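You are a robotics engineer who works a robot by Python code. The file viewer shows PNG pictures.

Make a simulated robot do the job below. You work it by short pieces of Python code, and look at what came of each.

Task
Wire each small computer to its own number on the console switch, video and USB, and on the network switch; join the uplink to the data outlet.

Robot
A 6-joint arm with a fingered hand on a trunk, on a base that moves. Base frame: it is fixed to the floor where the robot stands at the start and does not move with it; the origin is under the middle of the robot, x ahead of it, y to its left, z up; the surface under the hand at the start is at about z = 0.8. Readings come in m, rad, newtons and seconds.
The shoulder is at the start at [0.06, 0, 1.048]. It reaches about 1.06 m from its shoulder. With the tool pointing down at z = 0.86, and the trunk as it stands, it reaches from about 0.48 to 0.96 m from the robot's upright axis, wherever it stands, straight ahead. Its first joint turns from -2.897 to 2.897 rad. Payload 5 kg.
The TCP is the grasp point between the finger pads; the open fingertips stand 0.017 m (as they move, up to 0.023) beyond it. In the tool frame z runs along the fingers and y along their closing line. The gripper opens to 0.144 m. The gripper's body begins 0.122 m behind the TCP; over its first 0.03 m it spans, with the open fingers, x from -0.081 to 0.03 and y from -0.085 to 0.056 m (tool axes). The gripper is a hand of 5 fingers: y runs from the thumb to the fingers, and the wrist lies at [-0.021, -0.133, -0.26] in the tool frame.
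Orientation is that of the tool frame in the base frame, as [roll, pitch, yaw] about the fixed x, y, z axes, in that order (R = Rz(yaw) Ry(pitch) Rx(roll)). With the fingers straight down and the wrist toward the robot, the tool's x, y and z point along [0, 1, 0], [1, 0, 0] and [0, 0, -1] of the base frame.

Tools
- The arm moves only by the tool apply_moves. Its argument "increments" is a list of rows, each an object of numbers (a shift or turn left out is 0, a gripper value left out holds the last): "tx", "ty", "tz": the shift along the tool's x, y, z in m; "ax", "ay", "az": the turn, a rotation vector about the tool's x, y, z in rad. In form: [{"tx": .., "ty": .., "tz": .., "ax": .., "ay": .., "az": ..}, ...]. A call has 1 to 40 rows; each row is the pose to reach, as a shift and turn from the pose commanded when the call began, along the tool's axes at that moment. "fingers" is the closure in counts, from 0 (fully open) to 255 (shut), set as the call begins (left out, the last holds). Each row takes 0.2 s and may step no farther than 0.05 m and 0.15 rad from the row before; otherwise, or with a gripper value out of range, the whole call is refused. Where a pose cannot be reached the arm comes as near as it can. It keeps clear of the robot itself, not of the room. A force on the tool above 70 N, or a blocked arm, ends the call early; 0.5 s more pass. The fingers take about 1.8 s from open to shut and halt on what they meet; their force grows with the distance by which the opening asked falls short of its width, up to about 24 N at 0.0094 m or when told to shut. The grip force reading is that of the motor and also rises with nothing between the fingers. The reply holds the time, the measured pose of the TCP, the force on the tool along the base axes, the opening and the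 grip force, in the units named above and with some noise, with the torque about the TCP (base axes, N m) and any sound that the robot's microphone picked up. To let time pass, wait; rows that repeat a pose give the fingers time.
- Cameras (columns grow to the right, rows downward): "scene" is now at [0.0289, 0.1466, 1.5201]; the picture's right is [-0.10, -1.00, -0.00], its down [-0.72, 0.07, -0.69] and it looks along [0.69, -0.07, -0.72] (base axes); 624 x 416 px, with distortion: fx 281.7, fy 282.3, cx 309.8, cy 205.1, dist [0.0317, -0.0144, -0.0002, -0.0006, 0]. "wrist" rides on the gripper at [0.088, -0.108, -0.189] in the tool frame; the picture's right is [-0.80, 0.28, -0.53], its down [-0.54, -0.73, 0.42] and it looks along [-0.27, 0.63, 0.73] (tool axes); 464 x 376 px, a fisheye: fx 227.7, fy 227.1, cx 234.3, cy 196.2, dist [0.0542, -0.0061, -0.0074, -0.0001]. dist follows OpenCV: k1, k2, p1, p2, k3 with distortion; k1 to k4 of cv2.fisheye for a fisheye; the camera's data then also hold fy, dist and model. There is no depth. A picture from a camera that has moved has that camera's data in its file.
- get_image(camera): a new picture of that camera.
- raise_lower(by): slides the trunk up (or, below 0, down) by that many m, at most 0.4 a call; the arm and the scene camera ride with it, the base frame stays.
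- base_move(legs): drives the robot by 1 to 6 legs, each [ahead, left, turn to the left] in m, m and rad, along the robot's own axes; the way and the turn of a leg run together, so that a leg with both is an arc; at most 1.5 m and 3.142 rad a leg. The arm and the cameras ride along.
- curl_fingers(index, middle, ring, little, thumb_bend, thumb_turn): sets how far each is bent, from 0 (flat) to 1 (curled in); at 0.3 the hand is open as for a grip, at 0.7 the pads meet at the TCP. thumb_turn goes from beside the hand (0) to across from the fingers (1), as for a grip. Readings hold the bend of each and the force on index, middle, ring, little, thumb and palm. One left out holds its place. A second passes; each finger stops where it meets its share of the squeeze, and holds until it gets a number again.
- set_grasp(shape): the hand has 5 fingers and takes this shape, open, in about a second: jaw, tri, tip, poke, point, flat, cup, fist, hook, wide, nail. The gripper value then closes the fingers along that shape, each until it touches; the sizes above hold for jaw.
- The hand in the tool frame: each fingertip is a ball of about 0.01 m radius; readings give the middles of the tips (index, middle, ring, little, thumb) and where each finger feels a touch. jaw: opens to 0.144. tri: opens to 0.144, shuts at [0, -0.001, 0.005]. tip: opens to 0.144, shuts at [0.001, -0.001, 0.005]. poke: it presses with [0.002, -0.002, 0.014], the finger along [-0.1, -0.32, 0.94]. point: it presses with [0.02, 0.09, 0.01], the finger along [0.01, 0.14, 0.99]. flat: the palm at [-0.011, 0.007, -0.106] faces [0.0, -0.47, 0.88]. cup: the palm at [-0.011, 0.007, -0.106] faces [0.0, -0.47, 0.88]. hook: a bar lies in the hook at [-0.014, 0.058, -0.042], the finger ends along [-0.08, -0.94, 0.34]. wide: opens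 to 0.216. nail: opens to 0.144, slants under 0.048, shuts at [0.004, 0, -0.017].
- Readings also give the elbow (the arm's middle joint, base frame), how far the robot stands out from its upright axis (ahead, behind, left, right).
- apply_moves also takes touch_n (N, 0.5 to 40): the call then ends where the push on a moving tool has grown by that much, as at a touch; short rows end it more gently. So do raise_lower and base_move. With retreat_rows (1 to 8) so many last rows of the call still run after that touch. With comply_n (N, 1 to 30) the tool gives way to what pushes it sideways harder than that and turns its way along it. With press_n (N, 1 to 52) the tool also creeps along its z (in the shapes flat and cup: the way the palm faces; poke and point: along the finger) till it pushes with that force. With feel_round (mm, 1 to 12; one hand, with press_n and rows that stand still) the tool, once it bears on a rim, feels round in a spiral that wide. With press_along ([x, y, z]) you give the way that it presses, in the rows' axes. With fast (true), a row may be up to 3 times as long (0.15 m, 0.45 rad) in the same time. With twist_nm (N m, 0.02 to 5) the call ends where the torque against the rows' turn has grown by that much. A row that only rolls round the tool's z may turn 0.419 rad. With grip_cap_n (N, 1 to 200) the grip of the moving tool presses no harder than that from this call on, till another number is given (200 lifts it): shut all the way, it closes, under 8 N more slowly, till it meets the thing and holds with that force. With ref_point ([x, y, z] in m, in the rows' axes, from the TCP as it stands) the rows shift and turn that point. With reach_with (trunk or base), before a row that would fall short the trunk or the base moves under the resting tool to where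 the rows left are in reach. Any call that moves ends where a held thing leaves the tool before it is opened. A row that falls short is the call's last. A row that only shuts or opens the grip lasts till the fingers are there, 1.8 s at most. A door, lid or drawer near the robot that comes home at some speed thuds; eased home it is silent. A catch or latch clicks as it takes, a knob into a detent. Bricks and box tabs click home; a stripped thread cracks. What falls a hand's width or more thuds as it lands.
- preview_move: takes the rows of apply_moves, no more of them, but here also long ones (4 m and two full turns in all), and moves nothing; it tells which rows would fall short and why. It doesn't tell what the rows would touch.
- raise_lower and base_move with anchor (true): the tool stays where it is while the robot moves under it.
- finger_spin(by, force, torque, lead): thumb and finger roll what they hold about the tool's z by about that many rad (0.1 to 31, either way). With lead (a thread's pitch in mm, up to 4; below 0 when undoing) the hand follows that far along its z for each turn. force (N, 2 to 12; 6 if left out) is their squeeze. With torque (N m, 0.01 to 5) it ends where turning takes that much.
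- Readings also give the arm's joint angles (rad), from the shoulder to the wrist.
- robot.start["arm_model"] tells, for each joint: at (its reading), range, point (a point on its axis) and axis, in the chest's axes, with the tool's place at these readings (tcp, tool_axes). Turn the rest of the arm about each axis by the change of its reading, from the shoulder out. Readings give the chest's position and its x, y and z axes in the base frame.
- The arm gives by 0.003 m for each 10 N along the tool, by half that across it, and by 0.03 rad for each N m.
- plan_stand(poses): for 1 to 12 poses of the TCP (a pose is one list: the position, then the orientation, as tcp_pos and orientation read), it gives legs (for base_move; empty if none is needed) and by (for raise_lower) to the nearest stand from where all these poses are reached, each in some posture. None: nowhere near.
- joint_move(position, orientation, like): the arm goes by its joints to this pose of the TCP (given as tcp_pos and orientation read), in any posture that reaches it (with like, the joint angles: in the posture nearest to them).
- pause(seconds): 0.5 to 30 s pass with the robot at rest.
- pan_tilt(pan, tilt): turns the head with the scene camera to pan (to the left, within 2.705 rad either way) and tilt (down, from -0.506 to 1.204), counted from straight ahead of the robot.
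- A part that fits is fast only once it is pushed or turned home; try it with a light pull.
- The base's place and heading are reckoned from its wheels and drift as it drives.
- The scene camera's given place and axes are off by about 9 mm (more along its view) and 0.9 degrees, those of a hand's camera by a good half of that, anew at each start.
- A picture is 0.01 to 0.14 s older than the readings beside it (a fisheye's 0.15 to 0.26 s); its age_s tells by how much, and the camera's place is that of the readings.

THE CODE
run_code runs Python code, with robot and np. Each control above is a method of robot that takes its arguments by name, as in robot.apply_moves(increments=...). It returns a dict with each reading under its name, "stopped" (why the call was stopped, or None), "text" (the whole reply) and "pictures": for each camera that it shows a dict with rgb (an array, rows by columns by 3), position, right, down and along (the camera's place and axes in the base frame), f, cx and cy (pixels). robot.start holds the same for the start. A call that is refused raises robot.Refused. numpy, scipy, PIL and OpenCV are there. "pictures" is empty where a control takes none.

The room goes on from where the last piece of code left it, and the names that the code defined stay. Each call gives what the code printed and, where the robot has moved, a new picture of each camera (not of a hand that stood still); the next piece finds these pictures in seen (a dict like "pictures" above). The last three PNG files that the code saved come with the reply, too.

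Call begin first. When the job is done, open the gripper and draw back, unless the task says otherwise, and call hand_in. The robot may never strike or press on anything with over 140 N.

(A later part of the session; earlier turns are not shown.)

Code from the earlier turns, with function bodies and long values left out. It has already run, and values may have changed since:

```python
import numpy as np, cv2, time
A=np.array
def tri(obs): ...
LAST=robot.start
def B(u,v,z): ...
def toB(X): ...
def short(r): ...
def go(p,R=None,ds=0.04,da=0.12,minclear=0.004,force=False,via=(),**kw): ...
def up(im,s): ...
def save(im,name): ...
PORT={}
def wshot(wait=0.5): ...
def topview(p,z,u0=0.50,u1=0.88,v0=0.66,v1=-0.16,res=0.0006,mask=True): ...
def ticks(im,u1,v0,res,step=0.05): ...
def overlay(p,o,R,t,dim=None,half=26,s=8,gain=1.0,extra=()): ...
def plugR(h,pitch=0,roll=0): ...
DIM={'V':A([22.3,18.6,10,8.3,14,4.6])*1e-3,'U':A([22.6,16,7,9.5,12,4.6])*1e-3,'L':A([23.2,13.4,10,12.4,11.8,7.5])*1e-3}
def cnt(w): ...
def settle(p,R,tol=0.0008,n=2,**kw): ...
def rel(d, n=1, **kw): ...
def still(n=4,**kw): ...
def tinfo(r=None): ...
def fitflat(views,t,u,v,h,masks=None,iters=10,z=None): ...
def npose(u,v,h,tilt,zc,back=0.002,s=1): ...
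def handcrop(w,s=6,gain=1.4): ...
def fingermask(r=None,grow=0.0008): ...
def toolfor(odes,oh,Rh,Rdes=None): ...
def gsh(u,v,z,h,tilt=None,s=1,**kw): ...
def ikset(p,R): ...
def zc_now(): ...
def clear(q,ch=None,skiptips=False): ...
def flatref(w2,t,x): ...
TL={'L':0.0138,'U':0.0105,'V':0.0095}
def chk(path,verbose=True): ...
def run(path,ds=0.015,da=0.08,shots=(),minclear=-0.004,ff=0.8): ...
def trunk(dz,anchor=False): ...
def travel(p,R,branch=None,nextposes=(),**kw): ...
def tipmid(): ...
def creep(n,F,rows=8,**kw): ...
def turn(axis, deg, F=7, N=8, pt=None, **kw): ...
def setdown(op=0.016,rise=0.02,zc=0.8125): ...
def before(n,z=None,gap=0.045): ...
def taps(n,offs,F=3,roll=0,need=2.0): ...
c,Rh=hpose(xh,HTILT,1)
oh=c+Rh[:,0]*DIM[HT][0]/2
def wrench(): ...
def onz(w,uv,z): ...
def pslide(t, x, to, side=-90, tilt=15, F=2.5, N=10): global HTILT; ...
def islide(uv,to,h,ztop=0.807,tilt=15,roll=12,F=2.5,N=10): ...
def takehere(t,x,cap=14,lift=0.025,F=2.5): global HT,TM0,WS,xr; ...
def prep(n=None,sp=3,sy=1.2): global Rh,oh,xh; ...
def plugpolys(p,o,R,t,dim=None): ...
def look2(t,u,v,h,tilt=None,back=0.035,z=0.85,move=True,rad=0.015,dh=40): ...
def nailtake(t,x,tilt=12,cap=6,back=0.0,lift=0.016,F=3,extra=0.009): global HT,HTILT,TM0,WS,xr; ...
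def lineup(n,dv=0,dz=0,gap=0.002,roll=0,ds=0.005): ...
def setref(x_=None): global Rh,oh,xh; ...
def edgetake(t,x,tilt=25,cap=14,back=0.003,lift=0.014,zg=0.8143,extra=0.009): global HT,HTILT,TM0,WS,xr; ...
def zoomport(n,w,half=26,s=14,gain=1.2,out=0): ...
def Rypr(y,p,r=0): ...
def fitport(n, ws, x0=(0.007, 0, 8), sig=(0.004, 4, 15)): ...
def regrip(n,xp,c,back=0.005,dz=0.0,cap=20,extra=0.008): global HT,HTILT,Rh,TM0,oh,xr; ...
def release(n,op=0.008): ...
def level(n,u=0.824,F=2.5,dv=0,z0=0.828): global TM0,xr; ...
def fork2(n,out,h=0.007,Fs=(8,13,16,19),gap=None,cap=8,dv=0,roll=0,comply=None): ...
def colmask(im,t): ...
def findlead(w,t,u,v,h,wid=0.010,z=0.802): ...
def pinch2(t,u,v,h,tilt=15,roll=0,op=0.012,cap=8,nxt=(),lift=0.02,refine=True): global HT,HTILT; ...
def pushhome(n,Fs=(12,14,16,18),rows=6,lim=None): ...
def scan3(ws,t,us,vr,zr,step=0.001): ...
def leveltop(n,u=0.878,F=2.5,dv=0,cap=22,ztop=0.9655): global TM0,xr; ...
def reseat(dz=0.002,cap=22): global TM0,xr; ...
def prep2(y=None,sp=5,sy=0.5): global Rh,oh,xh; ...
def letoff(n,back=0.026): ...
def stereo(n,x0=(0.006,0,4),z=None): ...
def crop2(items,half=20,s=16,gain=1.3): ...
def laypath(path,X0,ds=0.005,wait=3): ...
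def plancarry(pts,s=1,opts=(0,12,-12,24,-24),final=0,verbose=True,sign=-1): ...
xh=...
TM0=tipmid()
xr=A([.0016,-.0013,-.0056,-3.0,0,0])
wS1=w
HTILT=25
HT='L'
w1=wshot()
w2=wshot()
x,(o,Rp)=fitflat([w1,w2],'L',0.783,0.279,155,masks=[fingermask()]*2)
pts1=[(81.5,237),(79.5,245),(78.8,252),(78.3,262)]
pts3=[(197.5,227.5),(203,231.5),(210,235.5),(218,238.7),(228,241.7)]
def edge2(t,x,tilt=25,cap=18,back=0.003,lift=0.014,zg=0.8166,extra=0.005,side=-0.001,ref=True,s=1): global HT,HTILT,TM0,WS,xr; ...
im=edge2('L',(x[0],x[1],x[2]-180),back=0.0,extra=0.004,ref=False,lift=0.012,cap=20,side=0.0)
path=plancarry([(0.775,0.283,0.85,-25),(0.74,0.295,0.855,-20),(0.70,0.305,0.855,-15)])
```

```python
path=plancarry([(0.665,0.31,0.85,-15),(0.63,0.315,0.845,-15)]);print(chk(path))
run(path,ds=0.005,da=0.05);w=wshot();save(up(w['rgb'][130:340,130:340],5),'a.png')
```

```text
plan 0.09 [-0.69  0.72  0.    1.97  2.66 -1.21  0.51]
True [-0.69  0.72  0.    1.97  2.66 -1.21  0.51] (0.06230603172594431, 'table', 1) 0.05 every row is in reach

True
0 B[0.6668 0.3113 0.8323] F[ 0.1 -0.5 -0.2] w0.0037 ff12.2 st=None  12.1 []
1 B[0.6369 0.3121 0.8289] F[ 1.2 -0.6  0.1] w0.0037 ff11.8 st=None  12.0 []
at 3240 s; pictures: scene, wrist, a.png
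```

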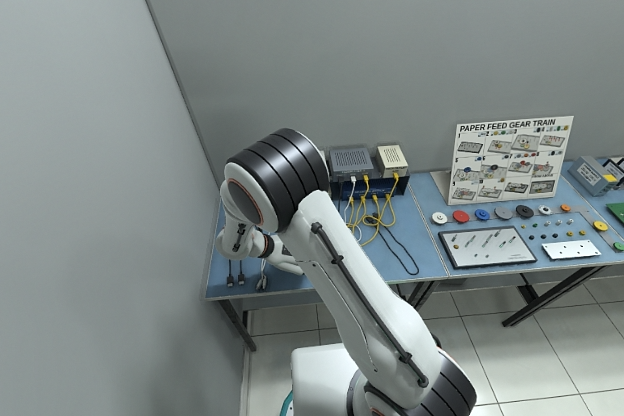

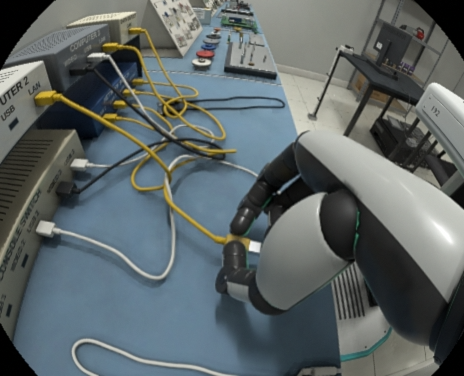

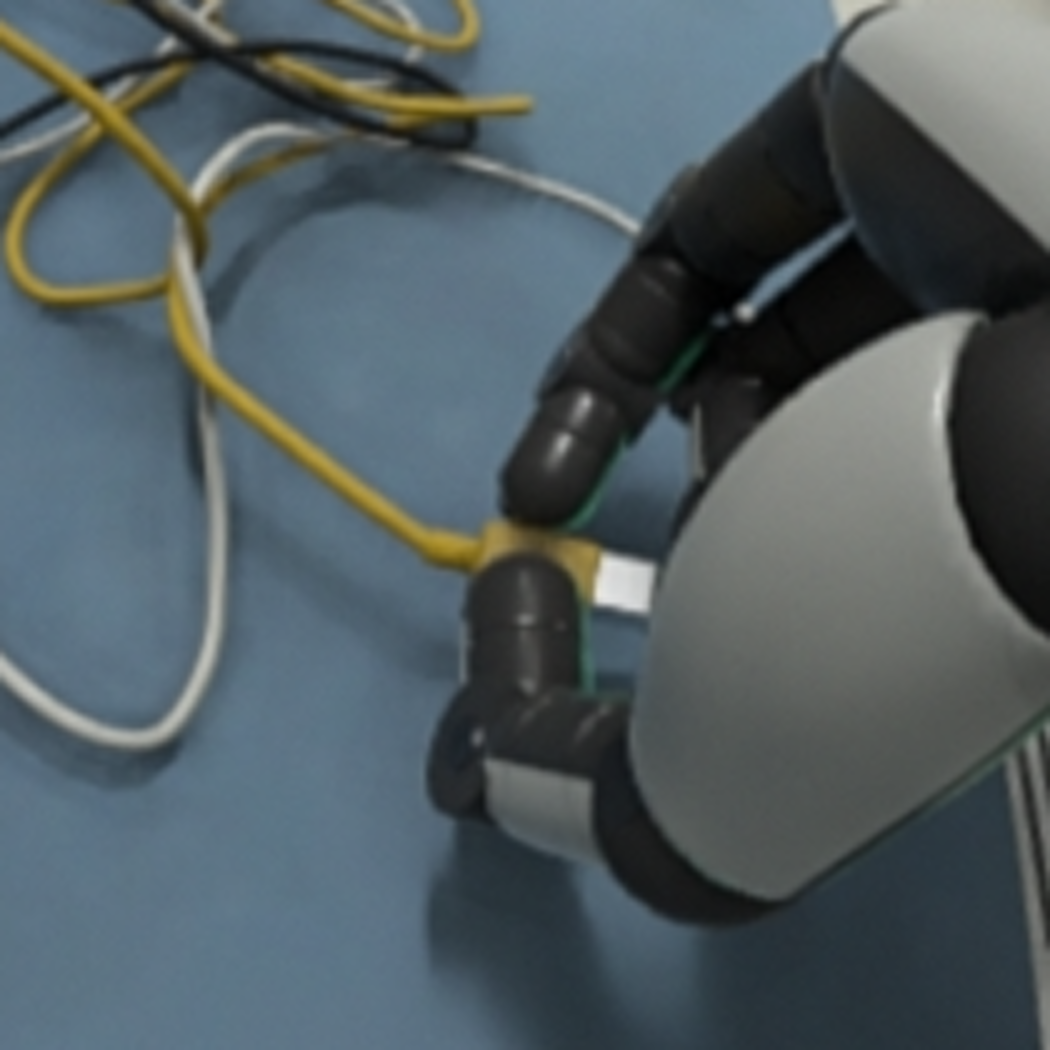

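```python
setdown(op=0.022,rise=0.04,zc=0.817)
n='P2U';gsh(0.60,0.26,0.92,30,tilt=25)
travel(*npose(0.572,0.24,90,25,0.87,back=0.04),branch=-1,fingers=cnt(0.036),grip_cap_n=200);w=wshot()
save(ticks(topview(w,0.805,0.50,0.80,0.45,0.10,0.0004),0.80,0.45,0.0004),'a.png')
```

```text
set zc 0.8181 ff[13.0, 0.1, 0.0, 0.0, 13.6, 0.0] tipI[0.005, 0.0131, -0.0146] tipT[0.0029, -0.016, -0.0175] touchI[-0.0011, 0.0065, -0.0069] touchT[-0.0018, -0.0074, -0.0069]
Traceback (most recent call last):
  File "code388", line 2, in <module>
    n='P2U';gsh(0.60,0.26,0.92,30,tilt=25)
            ~~~^^^^^^^^^^^^^^^^^^^^^^^^^^^
  File "code39", line 3, in gsh
    return go(*npose(u,v,h,tilt or HTILT,z,back=0,s=s),**kw)
  File "code7", line 56, in go
    if not force and (not ok or w[0]<minclear or mj>0.8): raise RuntimeError('path %s %s %.2f'%(ok,w,mj))
                                                          ^^^^^^^^^^^^^^^^^^^^^^^^^^^^^^^^^^^^^^^^^^^^^^^
RuntimeError: path False ('ikfail', 6, 7, [-0.52, 0.21, 0.0, 2.57, 1.65, -0.76, 0.35]) 0.17
at 3247 s; pictures: scene, wrist
```

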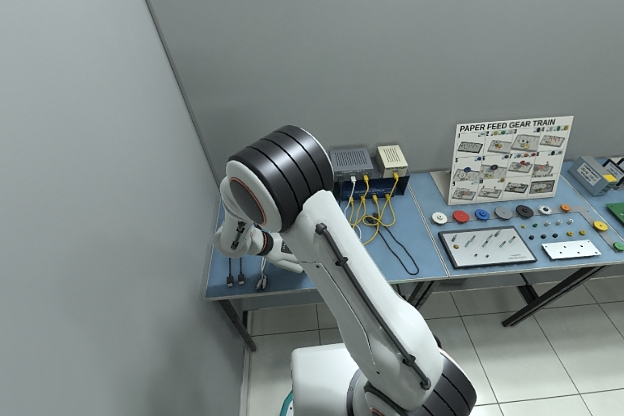

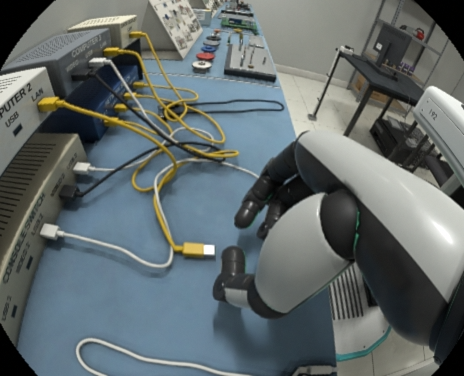

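```python
print(onz(wshot(),(194,249),0.81))
for h in (90,):
  for z in (0.814,0.87,0.92):
    p,R=npose(0.572,0.24,h,25,z);print(h,z,[(np.round(q,2).tolist()) for q in ikset(p,R)])
for (u,v,z,h) in [(0.62,0.24,0.88,70),(0.66,0.26,0.9,45),(0.70,0.27,0.93,20)]:
    p,R=npose(u,v,h,25,z);print(u,v,z,h,[(np.round(q,2).tolist()) for q in ikset(p,R)])
```

```text
[0.6745 0.3095 0.81  ]
90 0.814 [[0.22, 0.6, 0.0, 2.56, -0.47, -0.9, 0.88], [0.22, 0.6, 0.0, 2.56, 2.2, 0.9, -2.73]]
90 0.87 []
90 0.92 []
0.62 0.24 0.88 70 []
0.66 0.26 0.9 45 [[-0.3, 0.32, 0.0, 2.51, 1.02, -0.61, 0.47], [-0.3, 0.32, 0.0, 2.51, -2.43, 0.61, -2.98]]
0.7 0.27 0.93 20 [[-0.46, 0.38, 0.0, 2.26, 1.98, -0.83, 0.11], [-0.46, 0.38, 0.0, 2.26, -1.59, 0.83, 2.82]]
at 3247 s; pictures: scene, wrist
```

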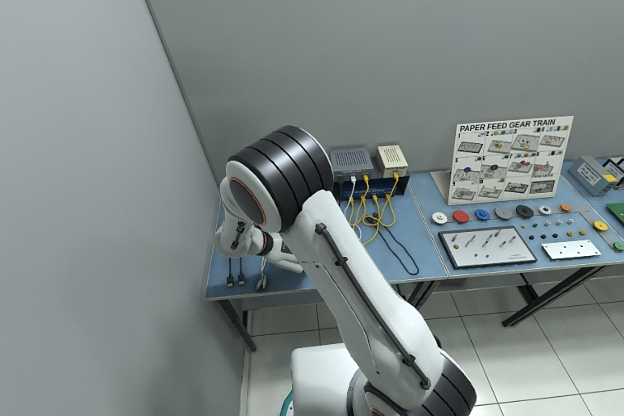

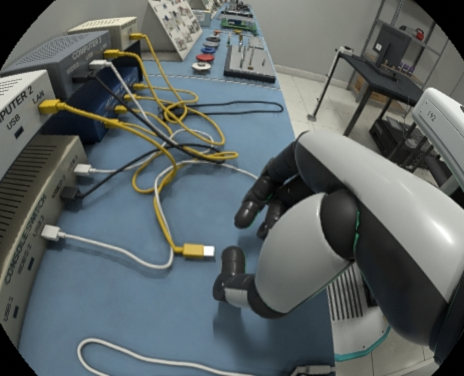

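```python
print(robot.start['arm_model']['slides'],LAST['chest position'])
for dz in (0.1,0.15,0.2):
    for (u,v,z,h) in [(0.572,0.24,0.814,90),(0.572,0.205,0.86,90),(0.62,0.24,0.88,70),(0.66,0.26,0.9,45),(0.84,0.272,0.935,0),(0.84,0.364,0.823,0)]:
        p,R=npose(u,v,h,25,z-dz);print(dz,u,v,z,h,[(np.round(q,2).tolist()) for q in ikset(p,R) if q[5]<0])
```

```text
[False, False, False, False, False, False, False] [0.1594, 0.1282, 1.1653]
0.1 0.572 0.24 0.814 90 [[0.22, 0.97, 0.0, 2.38, -0.31, -1.09, 0.78]]
0.1 0.572 0.205 0.86 90 [[0.35, 0.81, 0.0, 2.45, -0.5, -0.98, 0.81]]
0.1 0.62 0.24 0.88 70 [[0.02, 0.73, 0.0, 2.49, 0.11, -0.98, 0.9]]
0.1 0.66 0.26 0.9 45 [[-0.3, 0.67, 0.0, 2.42, 0.84, -0.83, 0.83]]
0.1 0.84 0.272 0.935 0 [[-0.4, 0.92, 0.0, 1.57, 2.37, -1.06, 0.08]]
0.1 0.84 0.364 0.823 0 [[-0.54, 1.26, 0.0, 1.24, 2.47, -1.14, 0.16]]
0.15 0.572 0.24 0.814 90 [[0.22, 1.13, 0.0, 2.28, -0.27, -1.15, 0.76]]
0.15 0.572 0.205 0.86 90 [[0.35, 0.98, 0.0, 2.36, -0.44, -1.05, 0.76]]
0.15 0.62 0.24 0.88 70 [[0.02, 0.91, 0.0, 2.4, 0.15, -1.09, 0.92]]
0.15 0.66 0.26 0.9 45 [[-0.3, 0.84, 0.0, 2.34, 0.81, -0.93, 0.94]]
0.15 0.84 0.272 0.935 0 [[-0.4, 1.03, 0.0, 1.52, 2.32, -1.03, 0.13]]
0.15 0.84 0.364 0.823 0 [[-0.54, 1.38, 0.0, 1.13, 2.46, -1.13, 0.17]]
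0.2 0.572 0.24 0.814 90 [[0.22, 1.29, 0.0, 2.16, -0.24, -1.18, 0.75]]
0.2 0.572 0.205 0.86 90 [[0.35, 1.14, 0.0, 2.25, -0.39, -1.1, 0.73]]
0.2 0.62 0.24 0.88 70 [[0.02, 1.08, 0.0, 2.3, 0.18, -1.17, 0.93]]
0.2 0.66 0.26 0.9 45 [[-0.3, 1.0, 0.0, 2.25, 0.8, -1.0, 1.01]]
0.2 0.84 0.272 0.935 0 [[-0.4, 1.14, 0.0, 1.45, 2.28, -1.0, 0.18]]
0.2 0.84 0.364 0.823 0 [[-0.54, 1.52, 0.0, 0.99, 2.46, -1.13, 0.17]]
at 3247 s; pictures: none, as the robot has not moved
```

```python
trunk(0.22)
x,im,w=look2('U',0.572,0.24,90,tilt=25,z=0.86,rad=0.025);print(LAST['joint angles']);save(im,'a.png')
```

```text
trunk B[0.6343 0.3137 0.8551] F[-0.1 -0.4 -0.6] w0.0223 ff0.0 st=None  [0.1601, 0.1282, 1.1795]
Traceback (most recent call last):
  File "code391", line 2, in <module>
    x,im,w=look2('U',0.572,0.24,90,tilt=25,z=0.86,rad=0.025);print(LAST['joint angles']);save(im,'a.png')
           ~~~~~^^^^^^^^^^^^^^^^^^^^^^^^^^^^^^^^^^^^^^^^^^^^
  File "code238", line 3, in look2
    if move: travel(*npose(u,v,h,tilt,z,back=back),branch=-1,fingers=cnt(0.036),grip_cap_n=200)
             ~~~~~~^^^^^^^^^^^^^^^^^^^^^^^^^^^^^^^^^^^^^^^^^^^^^^^^^^^^^^^^^^^^^^^^^^^^^^^^^^^^
  File "code136", line 17, in travel
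    raise RuntimeError('no way')
RuntimeError: no way
at 3248 s; pictures: scene, wrist
```

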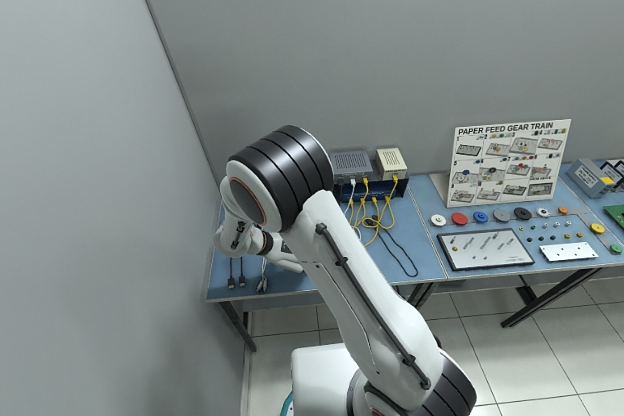

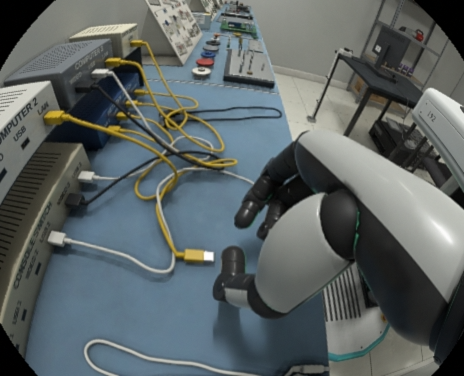

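```python
for (u,v,z,h) in [(0.572,0.2355,0.814,90),(0.572,0.2355,0.826,90),(0.572,0.2355,0.835,90),(0.61,0.21,0.86,95),(0.61,0.21,0.86,110),(0.62,0.21,0.86,100),(0.60,0.24,0.83,90),(0.66,0.25,0.87,70),(0.68,0.25,0.9,45)]:
    p,R=npose(u,v,h,25,z,back=0);print(u,v,z,h,[(np.round(q,3).tolist()) for q in ikset(p,R) if q[5]<0])
```

```text
0.572 0.2355 0.814 90 [[0.235, 0.658, 0.0, 2.535, -0.448, -0.935, 0.86]]
0.572 0.2355 0.826 90 [[0.235, 0.611, 0.0, 2.552, -0.475, -0.908, 0.88]]
0.572 0.2355 0.835 90 [[0.235, 0.575, 0.0, 2.564, -0.498, -0.887, 0.896]]
0.61 0.21 0.86 95 [[0.313, 0.523, 0.0, 2.439, -0.868, -0.77, 1.089]]
0.61 0.21 0.86 110 [[0.351, 0.571, 0.0, 2.308, -1.268, -0.816, 1.255]]
0.62 0.21 0.86 100 [[0.322, 0.547, 0.0, 2.37, -1.024, -0.769, 1.167]]
0.6 0.24 0.83 90 [[0.199, 0.606, 0.0, 2.489, -0.505, -0.847, 0.927]]
0.66 0.25 0.87 70 [[-0.016, 0.477, 0.0, 2.477, 0.007, -0.669, 0.878]]
0.68 0.25 0.9 45 [[-0.253, 0.394, 0.0, 2.451, 0.946, -0.61, 0.513]]
at 3248 s; pictures: none, as the robot has not moved
```

```python
HTILT=25;gsh(0.66,0.29,0.93,-10)
travel(*npose(0.61,0.21,100,25,0.87,back=0),branch=-1,fingers=cnt(0.036),grip_cap_n=200)
x,im,w=look2('U',0.572,0.24,90,tilt=25,move=False,rad=0.025);print(LAST['joint angles']);save(im,'a.png')
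```

```text
jmove B[0.6103 0.2134 0.9139] F[-0.6 -0.2 -0.7] w0.0223 ff0.1 st=None  [0.328, 0.309, 0.0, 2.442, -1.265, -0.728, 1.429]
plug [ 0.5693  0.2421 77.0868] coarse [ 0.57   0.242 74.   ] 0.9
[0.326, 0.504, 0.0, 2.416, -1.021, -0.768, 1.162]
at 3258 s; pictures: scene, wrist, a.png
```

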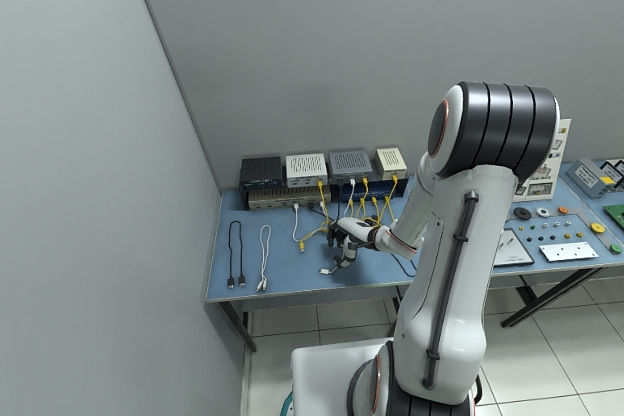

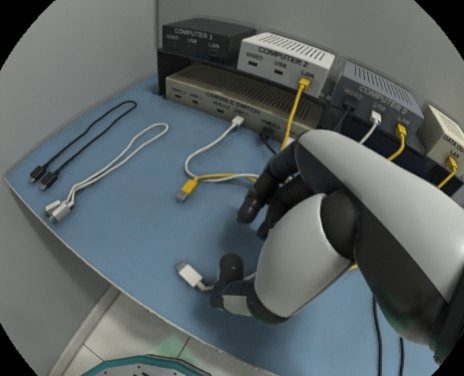

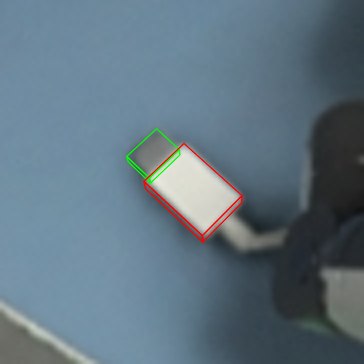

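```python
for h in (77,84,90):
  for tl in (-10,0,10,18,25,32,40):
    p,R=npose(x[0],x[1],h,tl,0.826,back=0.004);print(h,tl,[(np.round(q,2).tolist()) for q in ikset(p,R) if q[5]<0])
for h in (-103,):
  for tl in (10,18,25):
    p,R=npose(x[0],x[1],h,tl,0.826,back=0.0);print(h,tl,[(np.round(q,2).tolist(),clear(q)) for q in ikset(p,R)])
```

```text
77 -10 [[-0.41, 0.49, 0.0, 2.53, 1.19, -0.69, -0.27]]
77 0 []
77 10 []
77 18 []
77 25 []
77 32 []
77 40 []
84 -10 [[-0.37, 0.49, 0.0, 2.56, 0.98, -0.69, -0.22]]
84 0 []
84 10 []
84 18 []
84 25 []
84 32 []
84 40 [[0.37, 0.76, 0.0, 2.52, -0.56, -1.17, 1.13]]
90 -10 []
90 0 []
90 10 []
90 18 []
90 25 [[0.22, 0.61, 0.0, 2.56, -0.45, -0.92, 0.87]]
90 32 [[0.31, 0.68, 0.0, 2.52, -0.6, -1.01, 1.01]]
90 40 [[0.4, 0.76, 0.0, 2.46, -0.73, -1.12, 1.16]]
-103 10 [([-0.19, 0.85, 0.0, 1.72, -2.59, -1.46, 0.82], (0.014700057100987995, 'table', 0))]
-103 18 [([-0.24, 0.9, 0.0, 1.66, -2.63, -1.54, 1.0], (0.014700587314273383, 'table', 0))]
-103 25 [([-0.28, 0.95, 0.0, 1.6, -2.65, -1.62, 1.15], (0.01470220348886021, 'table', 0)), ([-0.28, 0.95, 0.0, 1.6, -0.47, 1.62, -2.96], (0.0147000295972174, 'table', 0))]
at 3258 s; pictures: none, as the robot has not moved
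```

```python
travel(*npose(x[0],x[1],x[2]-180,25,0.87,back=0.0),branch=-1,fingers=cnt(0.026),grip_cap_n=200);print(LAST['joint angles'])
im=edge2('U',(x[0],x[1],x[2]-180),back=0.0,extra=0.009,ref=False,lift=0.012,cap=18,zg=0.8143);save(im,'a.png')
```

```text
[-0.283, 0.852, 0.0, 1.637, -2.618, -1.698, 1.185]
down zc 0.8140 0.0244 ff[0.1, 0.1, 0.0, 0.1, 0.1, 0.0] tipI[0.0031, 0.0246, -0.0157] tipT[0.0036, -0.0242, -0.0178] touchINone touchTNone None
shut zc 0.8151 B[0.5675 0.2387 0.7982] F[-0.3 -0.4  1.7] w0.0082 ff8.8 st=None  ff[7.7, 0.0, 0.1, 0.1, 7.1, 0.1] tipI[0.0054, 0.013, -0.0157] tipT[0.0029, -0.0178, -0.0179] touchI[-0.001, 0.0061, -0.0075] touchT[-0.0026, -0.0104, -0.0083]
up B[0.5669 0.239  0.8087] F[-0.7 -0.5  0.4] w0.0082 ff7.9 st=None  ff[7.2, 0.0, 0.0, 0.0, 7.0, 0.0] tipI[0.0054, 0.013, -0.0157] tipT[0.0029, -0.0178, -0.0179] touchI[-0.0012, 0.006, -0.0085] touchT[-0.0022, -0.01, -0.0065]
at 3275 s; pictures: scene, wrist, a.png
```

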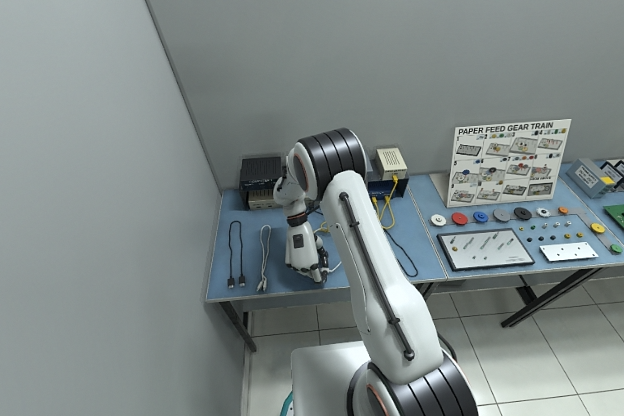

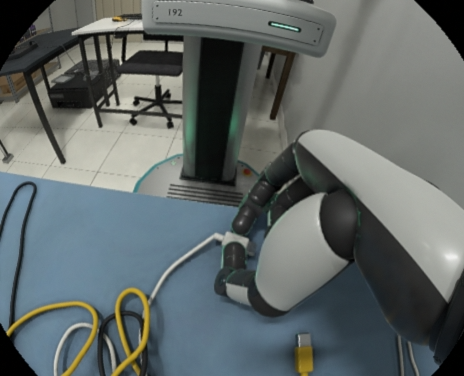

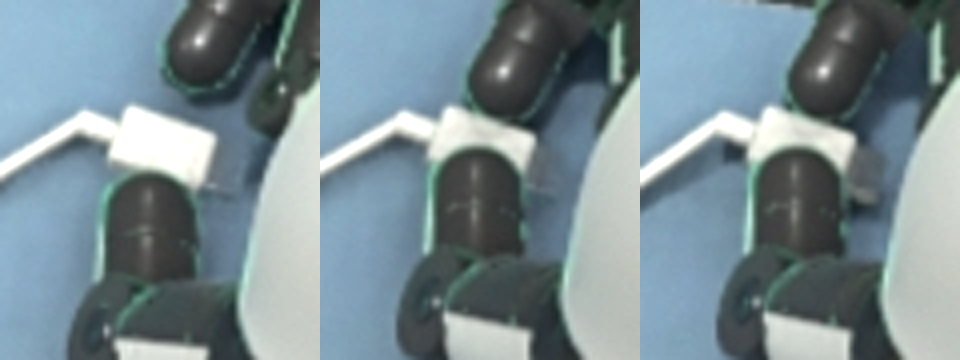

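```python
p,R=npose(0.565,0.24,130,25,0.86,back=0.035);print([(np.round(q,2).tolist()) for q in ikset(p,R) if q[5]<0])
path=[npose(0.567,0.242,-78,25,0.826,back=0),npose(0.565,0.24,-50,25,0.826,back=0)];print(chk(path));run(path,ds=0.004,da=0.04)
setdown(op=0.024,rise=0.045,zc=0.815)
x,im,w=look2('U',0.565,0.24,130,tilt=25,z=0.86,rad=0.03);print(LAST['joint angles']);save(im,'a.png')
```

```text
[[0.36, 0.62, 0.0, 2.19, -1.63, -0.95, 1.38]]
False [-0.39  0.9   0.    1.69 -2.85 -1.54  0.99] ('ikfail', 4, 10, [-0.41, 0.89, 0.0, 1.72, -2.86, -1.51, 0.95]) 0.05 would fall short: row 5, 6, 7, 8, 9, 10, 11 (row 5: joint 4 at its end (1 is at the shoulder); short by 0.002 m and 0.052 rad; the last pose is in reach with the trunk moved by -0.1 m; with reach_with
False
Traceback (most recent call last):
  File "code396", line 2, in <module>
    path=[npose(0.567,0.242,-78,25,0.826,back=0),npose(0.565,0.24,-50,25,0.826,back=0)];print(chk(path));run(path,ds=0.004,da=0.04)
                                                                                                         ~~~^^^^^^^^^^^^^^^^^^^^^^^
  File "code128", line 4, in run
    r=go(p,R,ds=ds,da=da,minclear=minclear);print(k,short(r),r['finger forces'][0],snd(r))
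  File "code7", line 56, in go
    if not force and (not ok or w[0]<minclear or mj>0.8): raise RuntimeError('path %s %s %.2f'%(ok,w,mj))
                                                          ^^^^^^^^^^^^^^^^^^^^^^^^^^^^^^^^^^^^^^^^^^^^^^^
RuntimeError: path False ('ikfail', 9, 11, [-0.4, 0.9, 0.0, 1.71, -2.86, -1.53, 0.97]) 0.02
at 3275 s; pictures: scene, wrist
```

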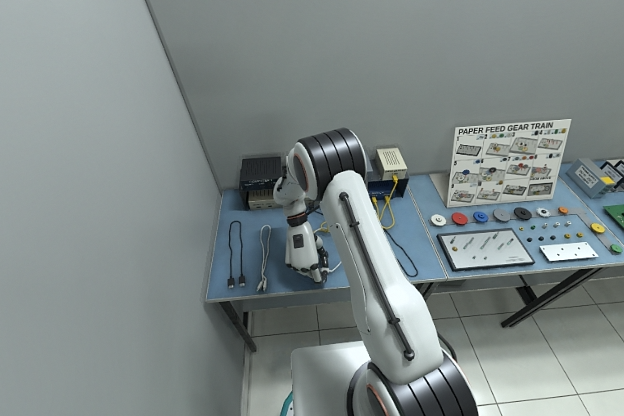

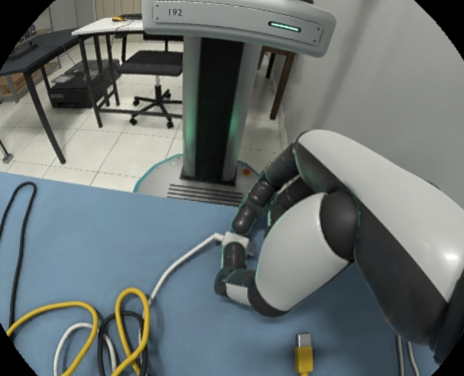

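```python
path=[npose(0.588,0.243,-86,25,0.826,back=0)];ok=chk(path)
if ok:
    run(path,ds=0.004,da=0.04);setdown(op=0.024,rise=0.055,zc=0.815)
    travel(*npose(0.615,0.21,102,25,0.87,back=0),branch=-1,fingers=cnt(0.036),grip_cap_n=200)
    x,im,w=look2('U',0.588,0.243,94,tilt=25,move=False,rad=0.03);print(LAST['joint angles']);save(im,'a.png')
    p,R=npose(*x,25,0.826,back=0.004);print([(np.round(q,2).tolist()) for q in ikset(p,R) if q[5]<0])
```

```text
True [-0.36  0.95  0.    1.6  -2.81 -1.61  1.02] (0.0431468287740794, 'table', 1) 0.05 every row is in reach

0 B[0.5882 0.2401 0.8092] F[ 0.1  0.3 -0.4] w0.0082 ff8.0 st=None  7.1 []
set zc 0.8158 ff[6.4, 0.1, 0.0, 0.0, 6.4, 0.0] tipI[0.0049, 0.0138, -0.015] tipT[0.0043, -0.016, -0.0177] touchI[0.0003, 0.0065, -0.008] touchT[-0.0009, -0.0093, -0.0062]
plug [ 0.5898  0.2403 92.5358] coarse [ 0.59  0.24 90.  ] 0.92
[0.326, 0.506, 0.0, 2.384, -1.105, -0.761, 1.215]
[[0.23, 0.62, 0.0, 2.49, -0.56, -0.86, 0.92]]
at 3290 s; pictures: scene, wrist, a.png
```

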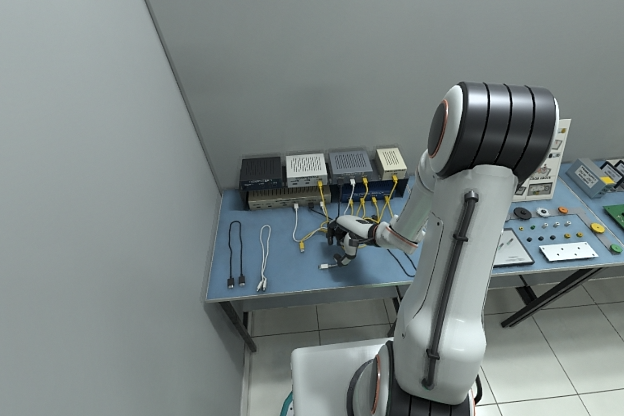

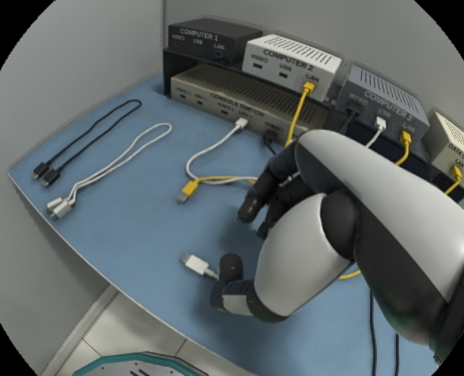

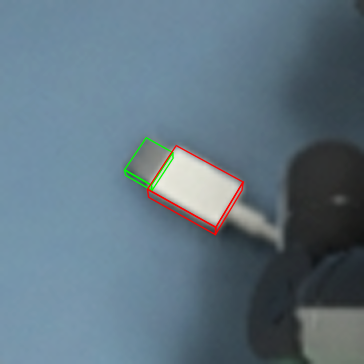

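```python
n='P2U';im=edgetake('U',x,tilt=25,back=0.0045,zg=0.8143,cap=18,lift=0.012);save(im,'a.png')
path=plancarry([(0.62,0.245,0.85,85),(0.66,0.255,0.885,62),(0.70,0.27,0.92,35),(0.75,0.28,0.96,10),(0.79,0.285,0.985,0)]);print(chk(path))
```

```text
down zc 0.8133 ff[0.5, 0.0, 0.0, 0.0, 0.1, 0.0] tipI[0.0037, 0.022, -0.0154] tipT[0.0027, -0.0241, -0.0178] touchI[-0.0039, 0.0166, -0.0066] touchTNone
zc 0.8135
shut zc 0.8149 B[0.5888 0.241  0.798 ] F[-1.1 -1.   2.8] w0.0073 ff18.8 st=None  ff[14.6, 0.0, 0.1, 0.0, 15.2, 0.0] tipI[0.0063, 0.0134, -0.0151] tipT[0.0028, -0.0177, -0.0163] touchI[0.0004, 0.0059, -0.0065] touchT[-0.0022, -0.0105, -0.0077]
up B[0.5896 0.2402 0.81  ] F[ 0.2 -0.7 -0.1] w0.0072 ff8.1 st=None  ff[7.4, 0.1, 0.0, 0.0, 7.3, 0.0] tipI[0.0046, 0.0134, -0.0151] tipT[0.0029, -0.0177, -0.0172] touchI[-0.0007, 0.007, -0.0073] touchT[-0.0019, -0.01, -0.0073]
flatref [ 0.0022 -0.0017 -0.0067  3.0888  0.0599  0.051 ]
plan 0.68 [-0.46  0.58  0.    1.77  2.53 -1.2  -0.  ]
True [-0.46  0.58  0.    1.77  2.53 -1.2  -0.  ] (0.05571647835721429, 'table', 1) 0.24 every row is in reach

True
at 3302 s; pictures: scene, wrist, a.png
```

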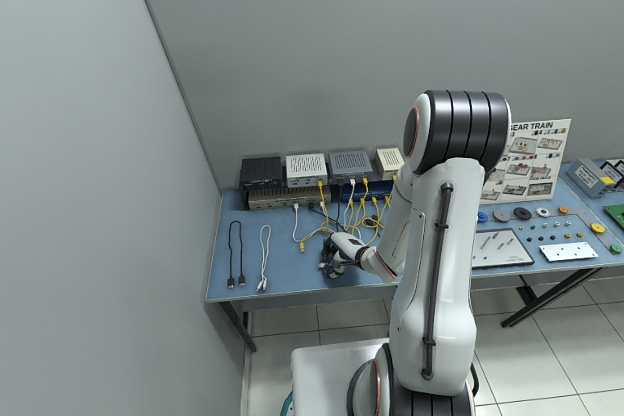

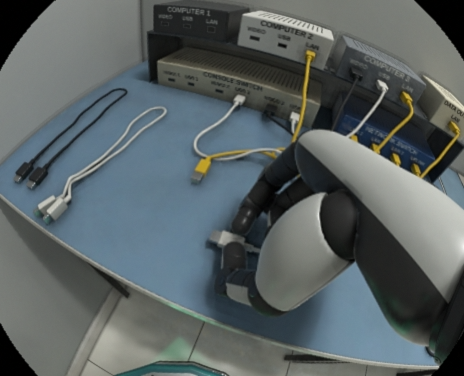

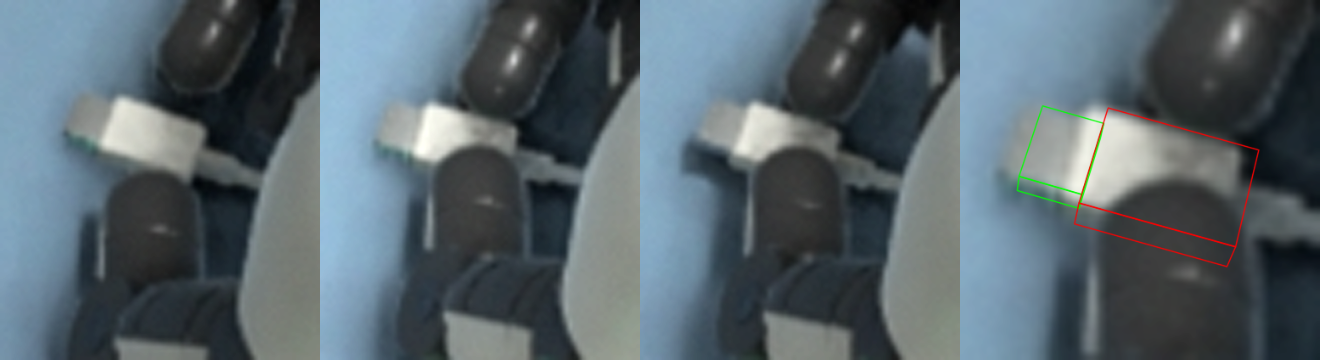

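```python
xr=A([0.0042,-0.0017,-0.0058,2.5,0,0]);setref(xr)
run(path,ds=0.012,da=0.05,shots=(2,4));im=prep2();save(im,'b.png')
```

```text
0 B[0.6201 0.2502 0.8342] F[-0.3 -0.1 -0.1] w0.0072 ff7.7 st=None  7.6 []
1 B[0.6627 0.2577 0.8672] F[ 0.1 -0.4  0.7] w0.0073 ff8.1 st=None  10.5 []
2 B[0.7027 0.272  0.902 ] F[ 0.5  0.1 -0.3] w0.0066 ff8.3 st=None  15.3 []
3 B[0.754  0.2802 0.9444] F[ 1.2 -0.3  0. ] w0.0066 ff10.5 st=None  15.0 []
4 B[0.7954 0.2861 0.9682] F[ 0.6  0.3 -0.4] w0.0065 ff7.5 st=None  13.0 []
hand [ 0.0047 -0.0017 -0.0063  2.4571 -1.8009  0.1179] ref [ 0.0042 -0.0017 -0.0058  2.5     0.      0.    ] w 0.0065 ff[8.0, 0.1, 0.0, 0.0, 7.9, 0.1] tipI[0.0037, 0.0134, -0.0143] tipT[0.0029, -0.017, -0.0168] touchI[-0.0012, 0.006, -0.0066] touchT[-0.0022, -0.0102, -0.0072]
at 3314 s; pictures: scene, wrist, a.png, b.png
```

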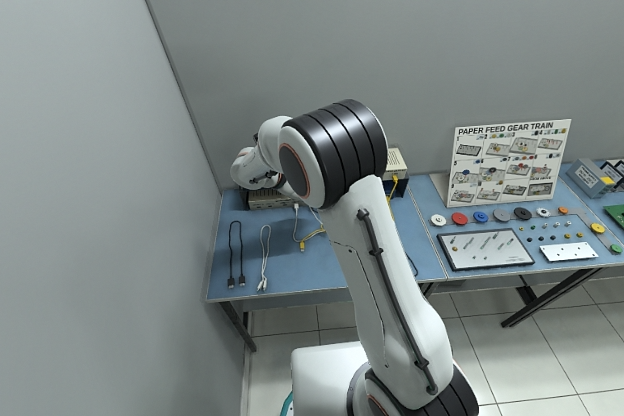

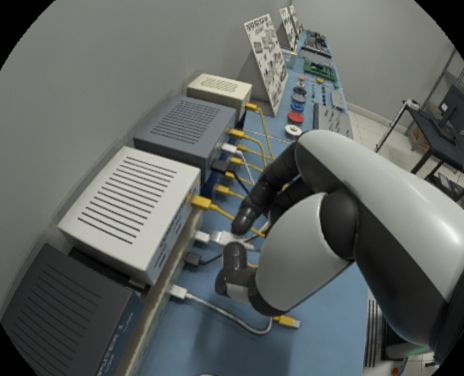

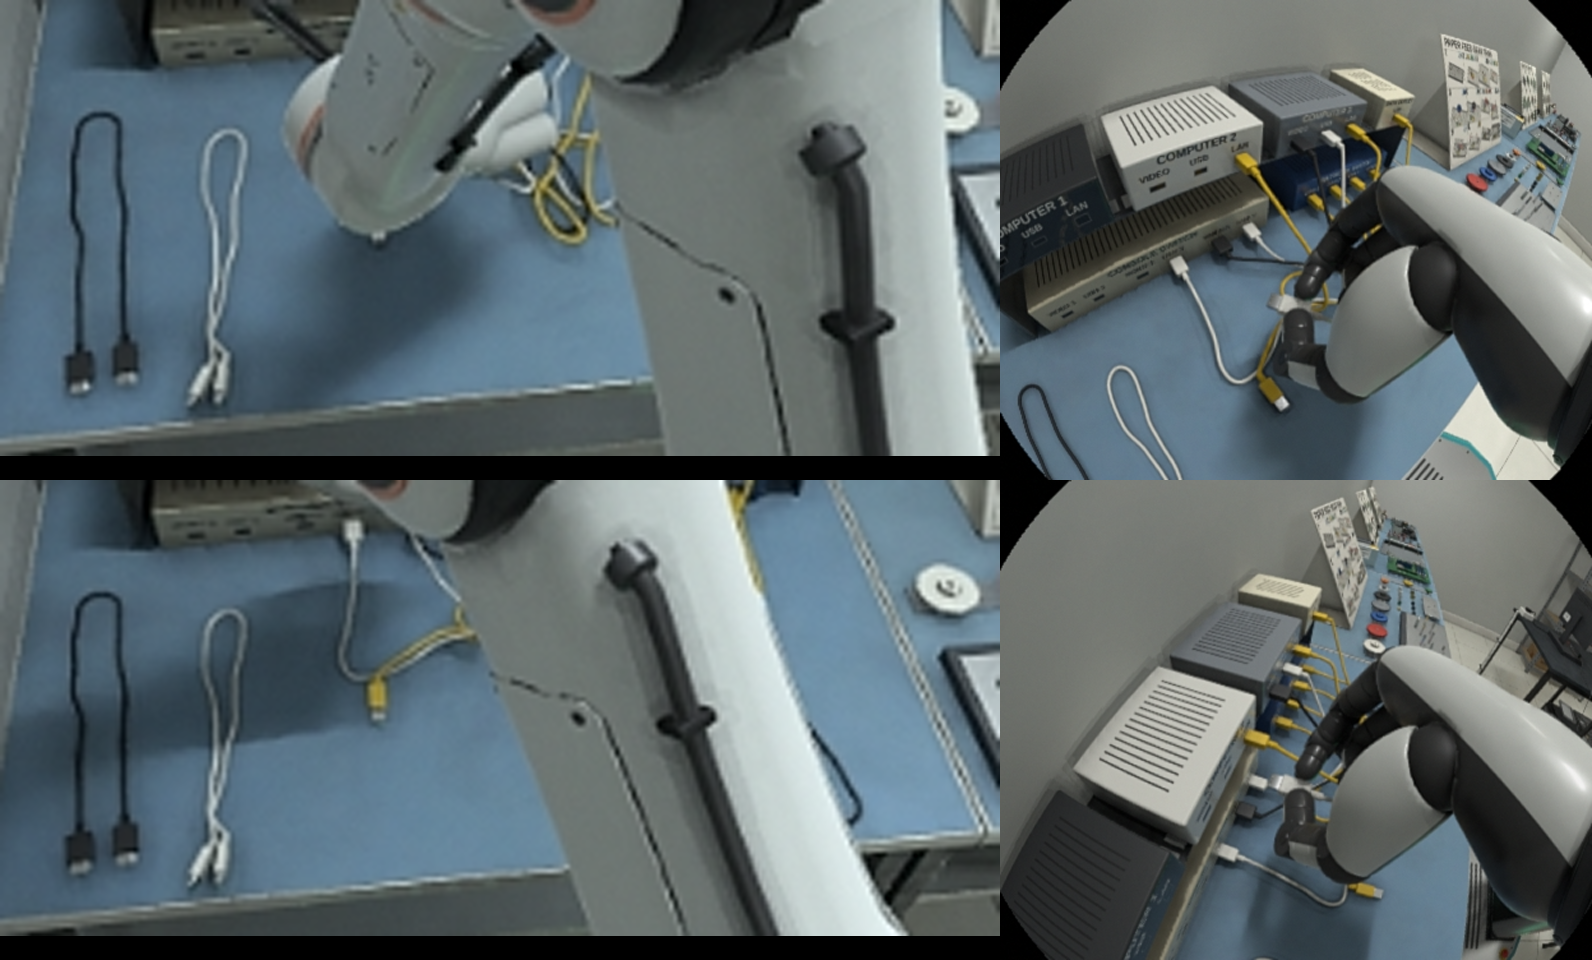

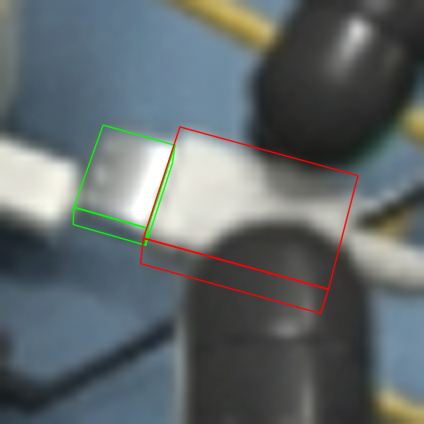

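```python
xr=xh.copy()
p,R=toolfor(PORT[n]+B(-TL[HT]-0.016,0.006,0.02),oh,Rh);go(p,R,ds=0.006,minclear=-0.004)
p,R=toolfor(PORT[n]+B(-TL[HT]-0.012,0,0),oh,Rh);go(p,R,ds=0.004,minclear=-0.004);im=prep2();print(short(LAST))
lineup(n,0,0,roll=-1);d,w,r=creep(n,3,rows=12);save(np.hstack([im,cv2.resize(zoomport(n,w,out=TL[HT]-d[0]/1000,s=10),im.shape[:2])]),'a.png')
```

```text
hand [ 0.0046 -0.0017 -0.0063  2.2842 -2.8617  0.1375] ref [ 0.0047 -0.0017 -0.0063  2.4571 -1.8009  0.1179] w 0.0065 ff[7.9, 0.0, 0.0, 0.0, 7.9, 0.0] tipI[0.0037, 0.0134, -0.0143] tipT[0.0029, -0.017, -0.0168] touchI[-0.0008, 0.0062, -0.0077] touchT[-0.0022, -0.0098, -0.0073]
B[0.827  0.2711 0.9239] F[0.4 0.3 0.3] w0.0065 ff8.4 st=None 
align corr mm [ 1.2 -0.2  0.4]
creep 3 N depth [ 2.3  0.9 -0.4] F [-2.7  0.5  0.6] ff[16.9, 0.0, 0.0, 0.1, 15.9, 0.0] tipI[0.0037, 0.0134, -0.0143] tipT[0.0021, -0.0178, -0.0168] touchI[-0.0014, 0.0061, -0.0074] touchT[-0.0034, -0.0103, -0.0061] []
at 3326 s; pictures: scene, wrist, a.png
```

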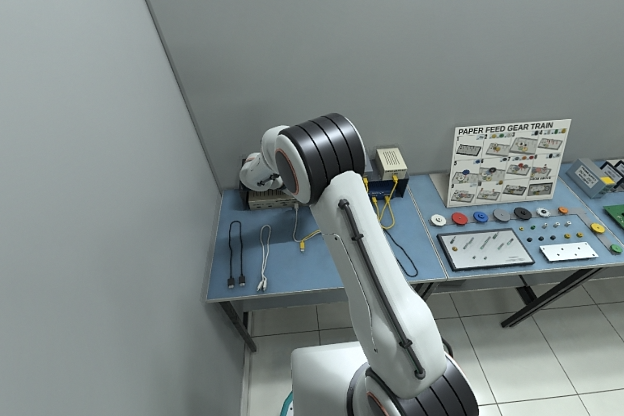

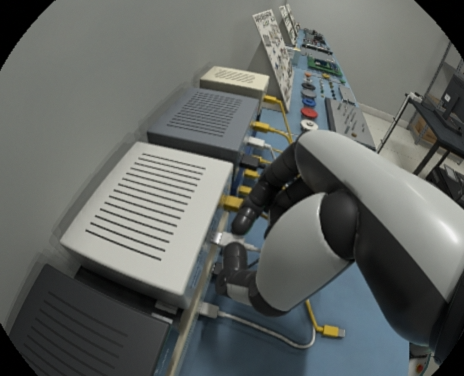

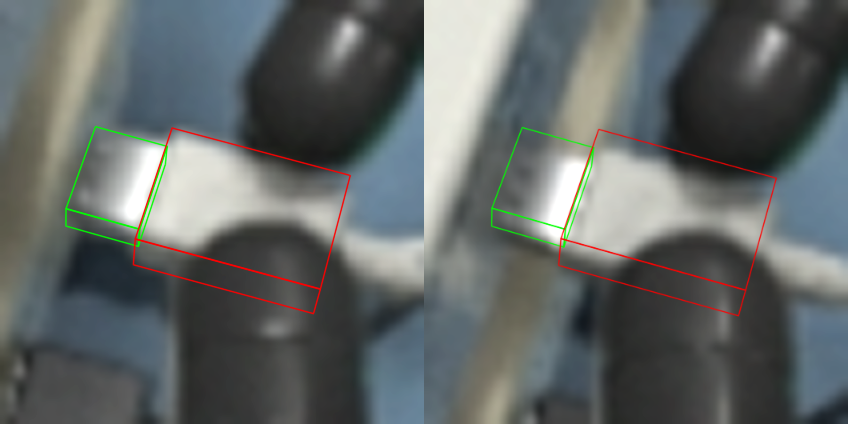

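```python
rel([0,-0.0007,0.0004]);d,w1,r=turn(0,-2,4);d,w2,r=turn(0,3,5)
save(np.hstack([zoomport(n,w_,out=TL[HT]-d[0]/1000,s=10) for w_ in (w1,w2)]),'a.png')
```

```text
turn 0 -2 depth [ 3.8 -1.  -0.5] F [-4.   0.4 -0.3] ff[15.5, 0.1, 0.0, 0.1, 16.2, 0.1] tipI[0.0037, 0.0134, -0.0143] tipT[0.0021, -0.0178, -0.0168] touchI[-0.0016, 0.0061, -0.0069] touchT[-0.0031, -0.0095, -0.0072] []
turn 0 3 depth [ 4.  -0.2  0.2] F [-4.5  0.5  0.6] ff[16.7, 0.1, 0.0, 0.0, 16.9, 0.0] tipI[0.0037, 0.0134, -0.0143] tipT[0.0032, -0.0181, -0.0176] touchI[-0.002, 0.0061, -0.0071] touchT[-0.0034, -0.0096, -0.0071] []
at 3331 s; pictures: scene, wrist, a.png
```

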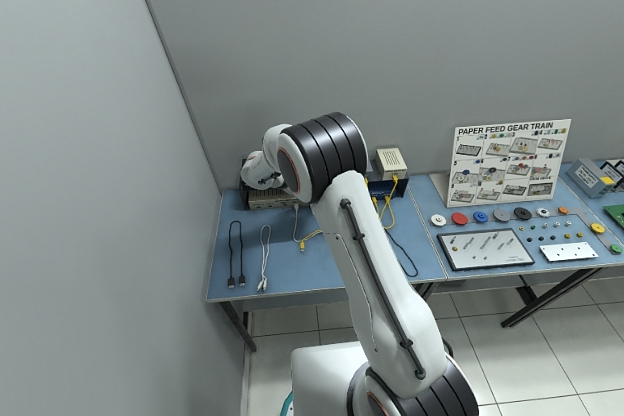

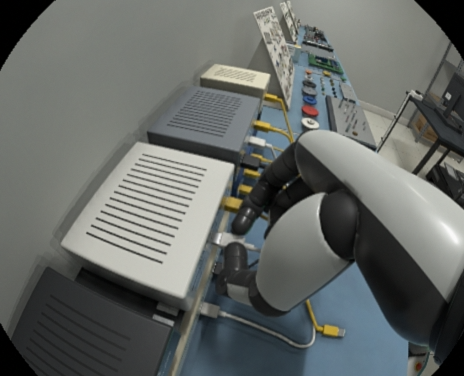

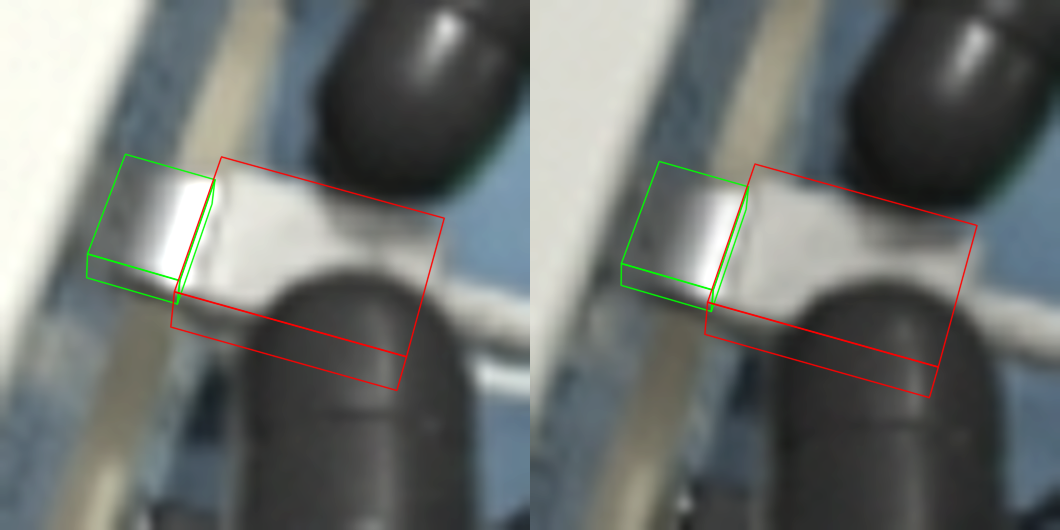

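```python
d,w1,r=turn(0,-2,6.5);d,w2,r=turn(0,1.5,8);xp,c,im=fitport(n,[w2],x0=(0.006,0,0))
save(np.hstack([zoomport(n,w1,out=xp[0],s=9)[:470,:470],im[:470,:470]]),'a.png')
```

```text
turn 0 -2 depth [ 3.8  0.1 -0.8] F [-5.8  0.4  0.6] ff[16.5, 0.1, 0.1, 0.1, 17.0, 0.1] tipI[0.0037, 0.0134, -0.0143] tipT[0.0032, -0.0181, -0.0176] touchI[-0.0013, 0.0058, -0.0067] touchT[-0.0021, -0.0097, -0.0069] []
turn 0 1.5 depth [ 6.2 -0.9  1.4] F [-6.7  1.2  1.4] ff[17.7, 0.0, 0.0, 0.0, 15.8, 0.1] tipI[0.0037, 0.0134, -0.0143] tipT[0.0039, -0.0176, -0.0162] touchI[-0.0025, 0.0067, -0.0062] touchT[-0.0024, -0.0106, -0.007] []
out 6.7 yaw 0.9 pitch -4.5 [0.2 0.9 1.5] centre [0.8445 0.2718 0.9333]
at 3337 s; pictures: scene, wrist, a.png
```

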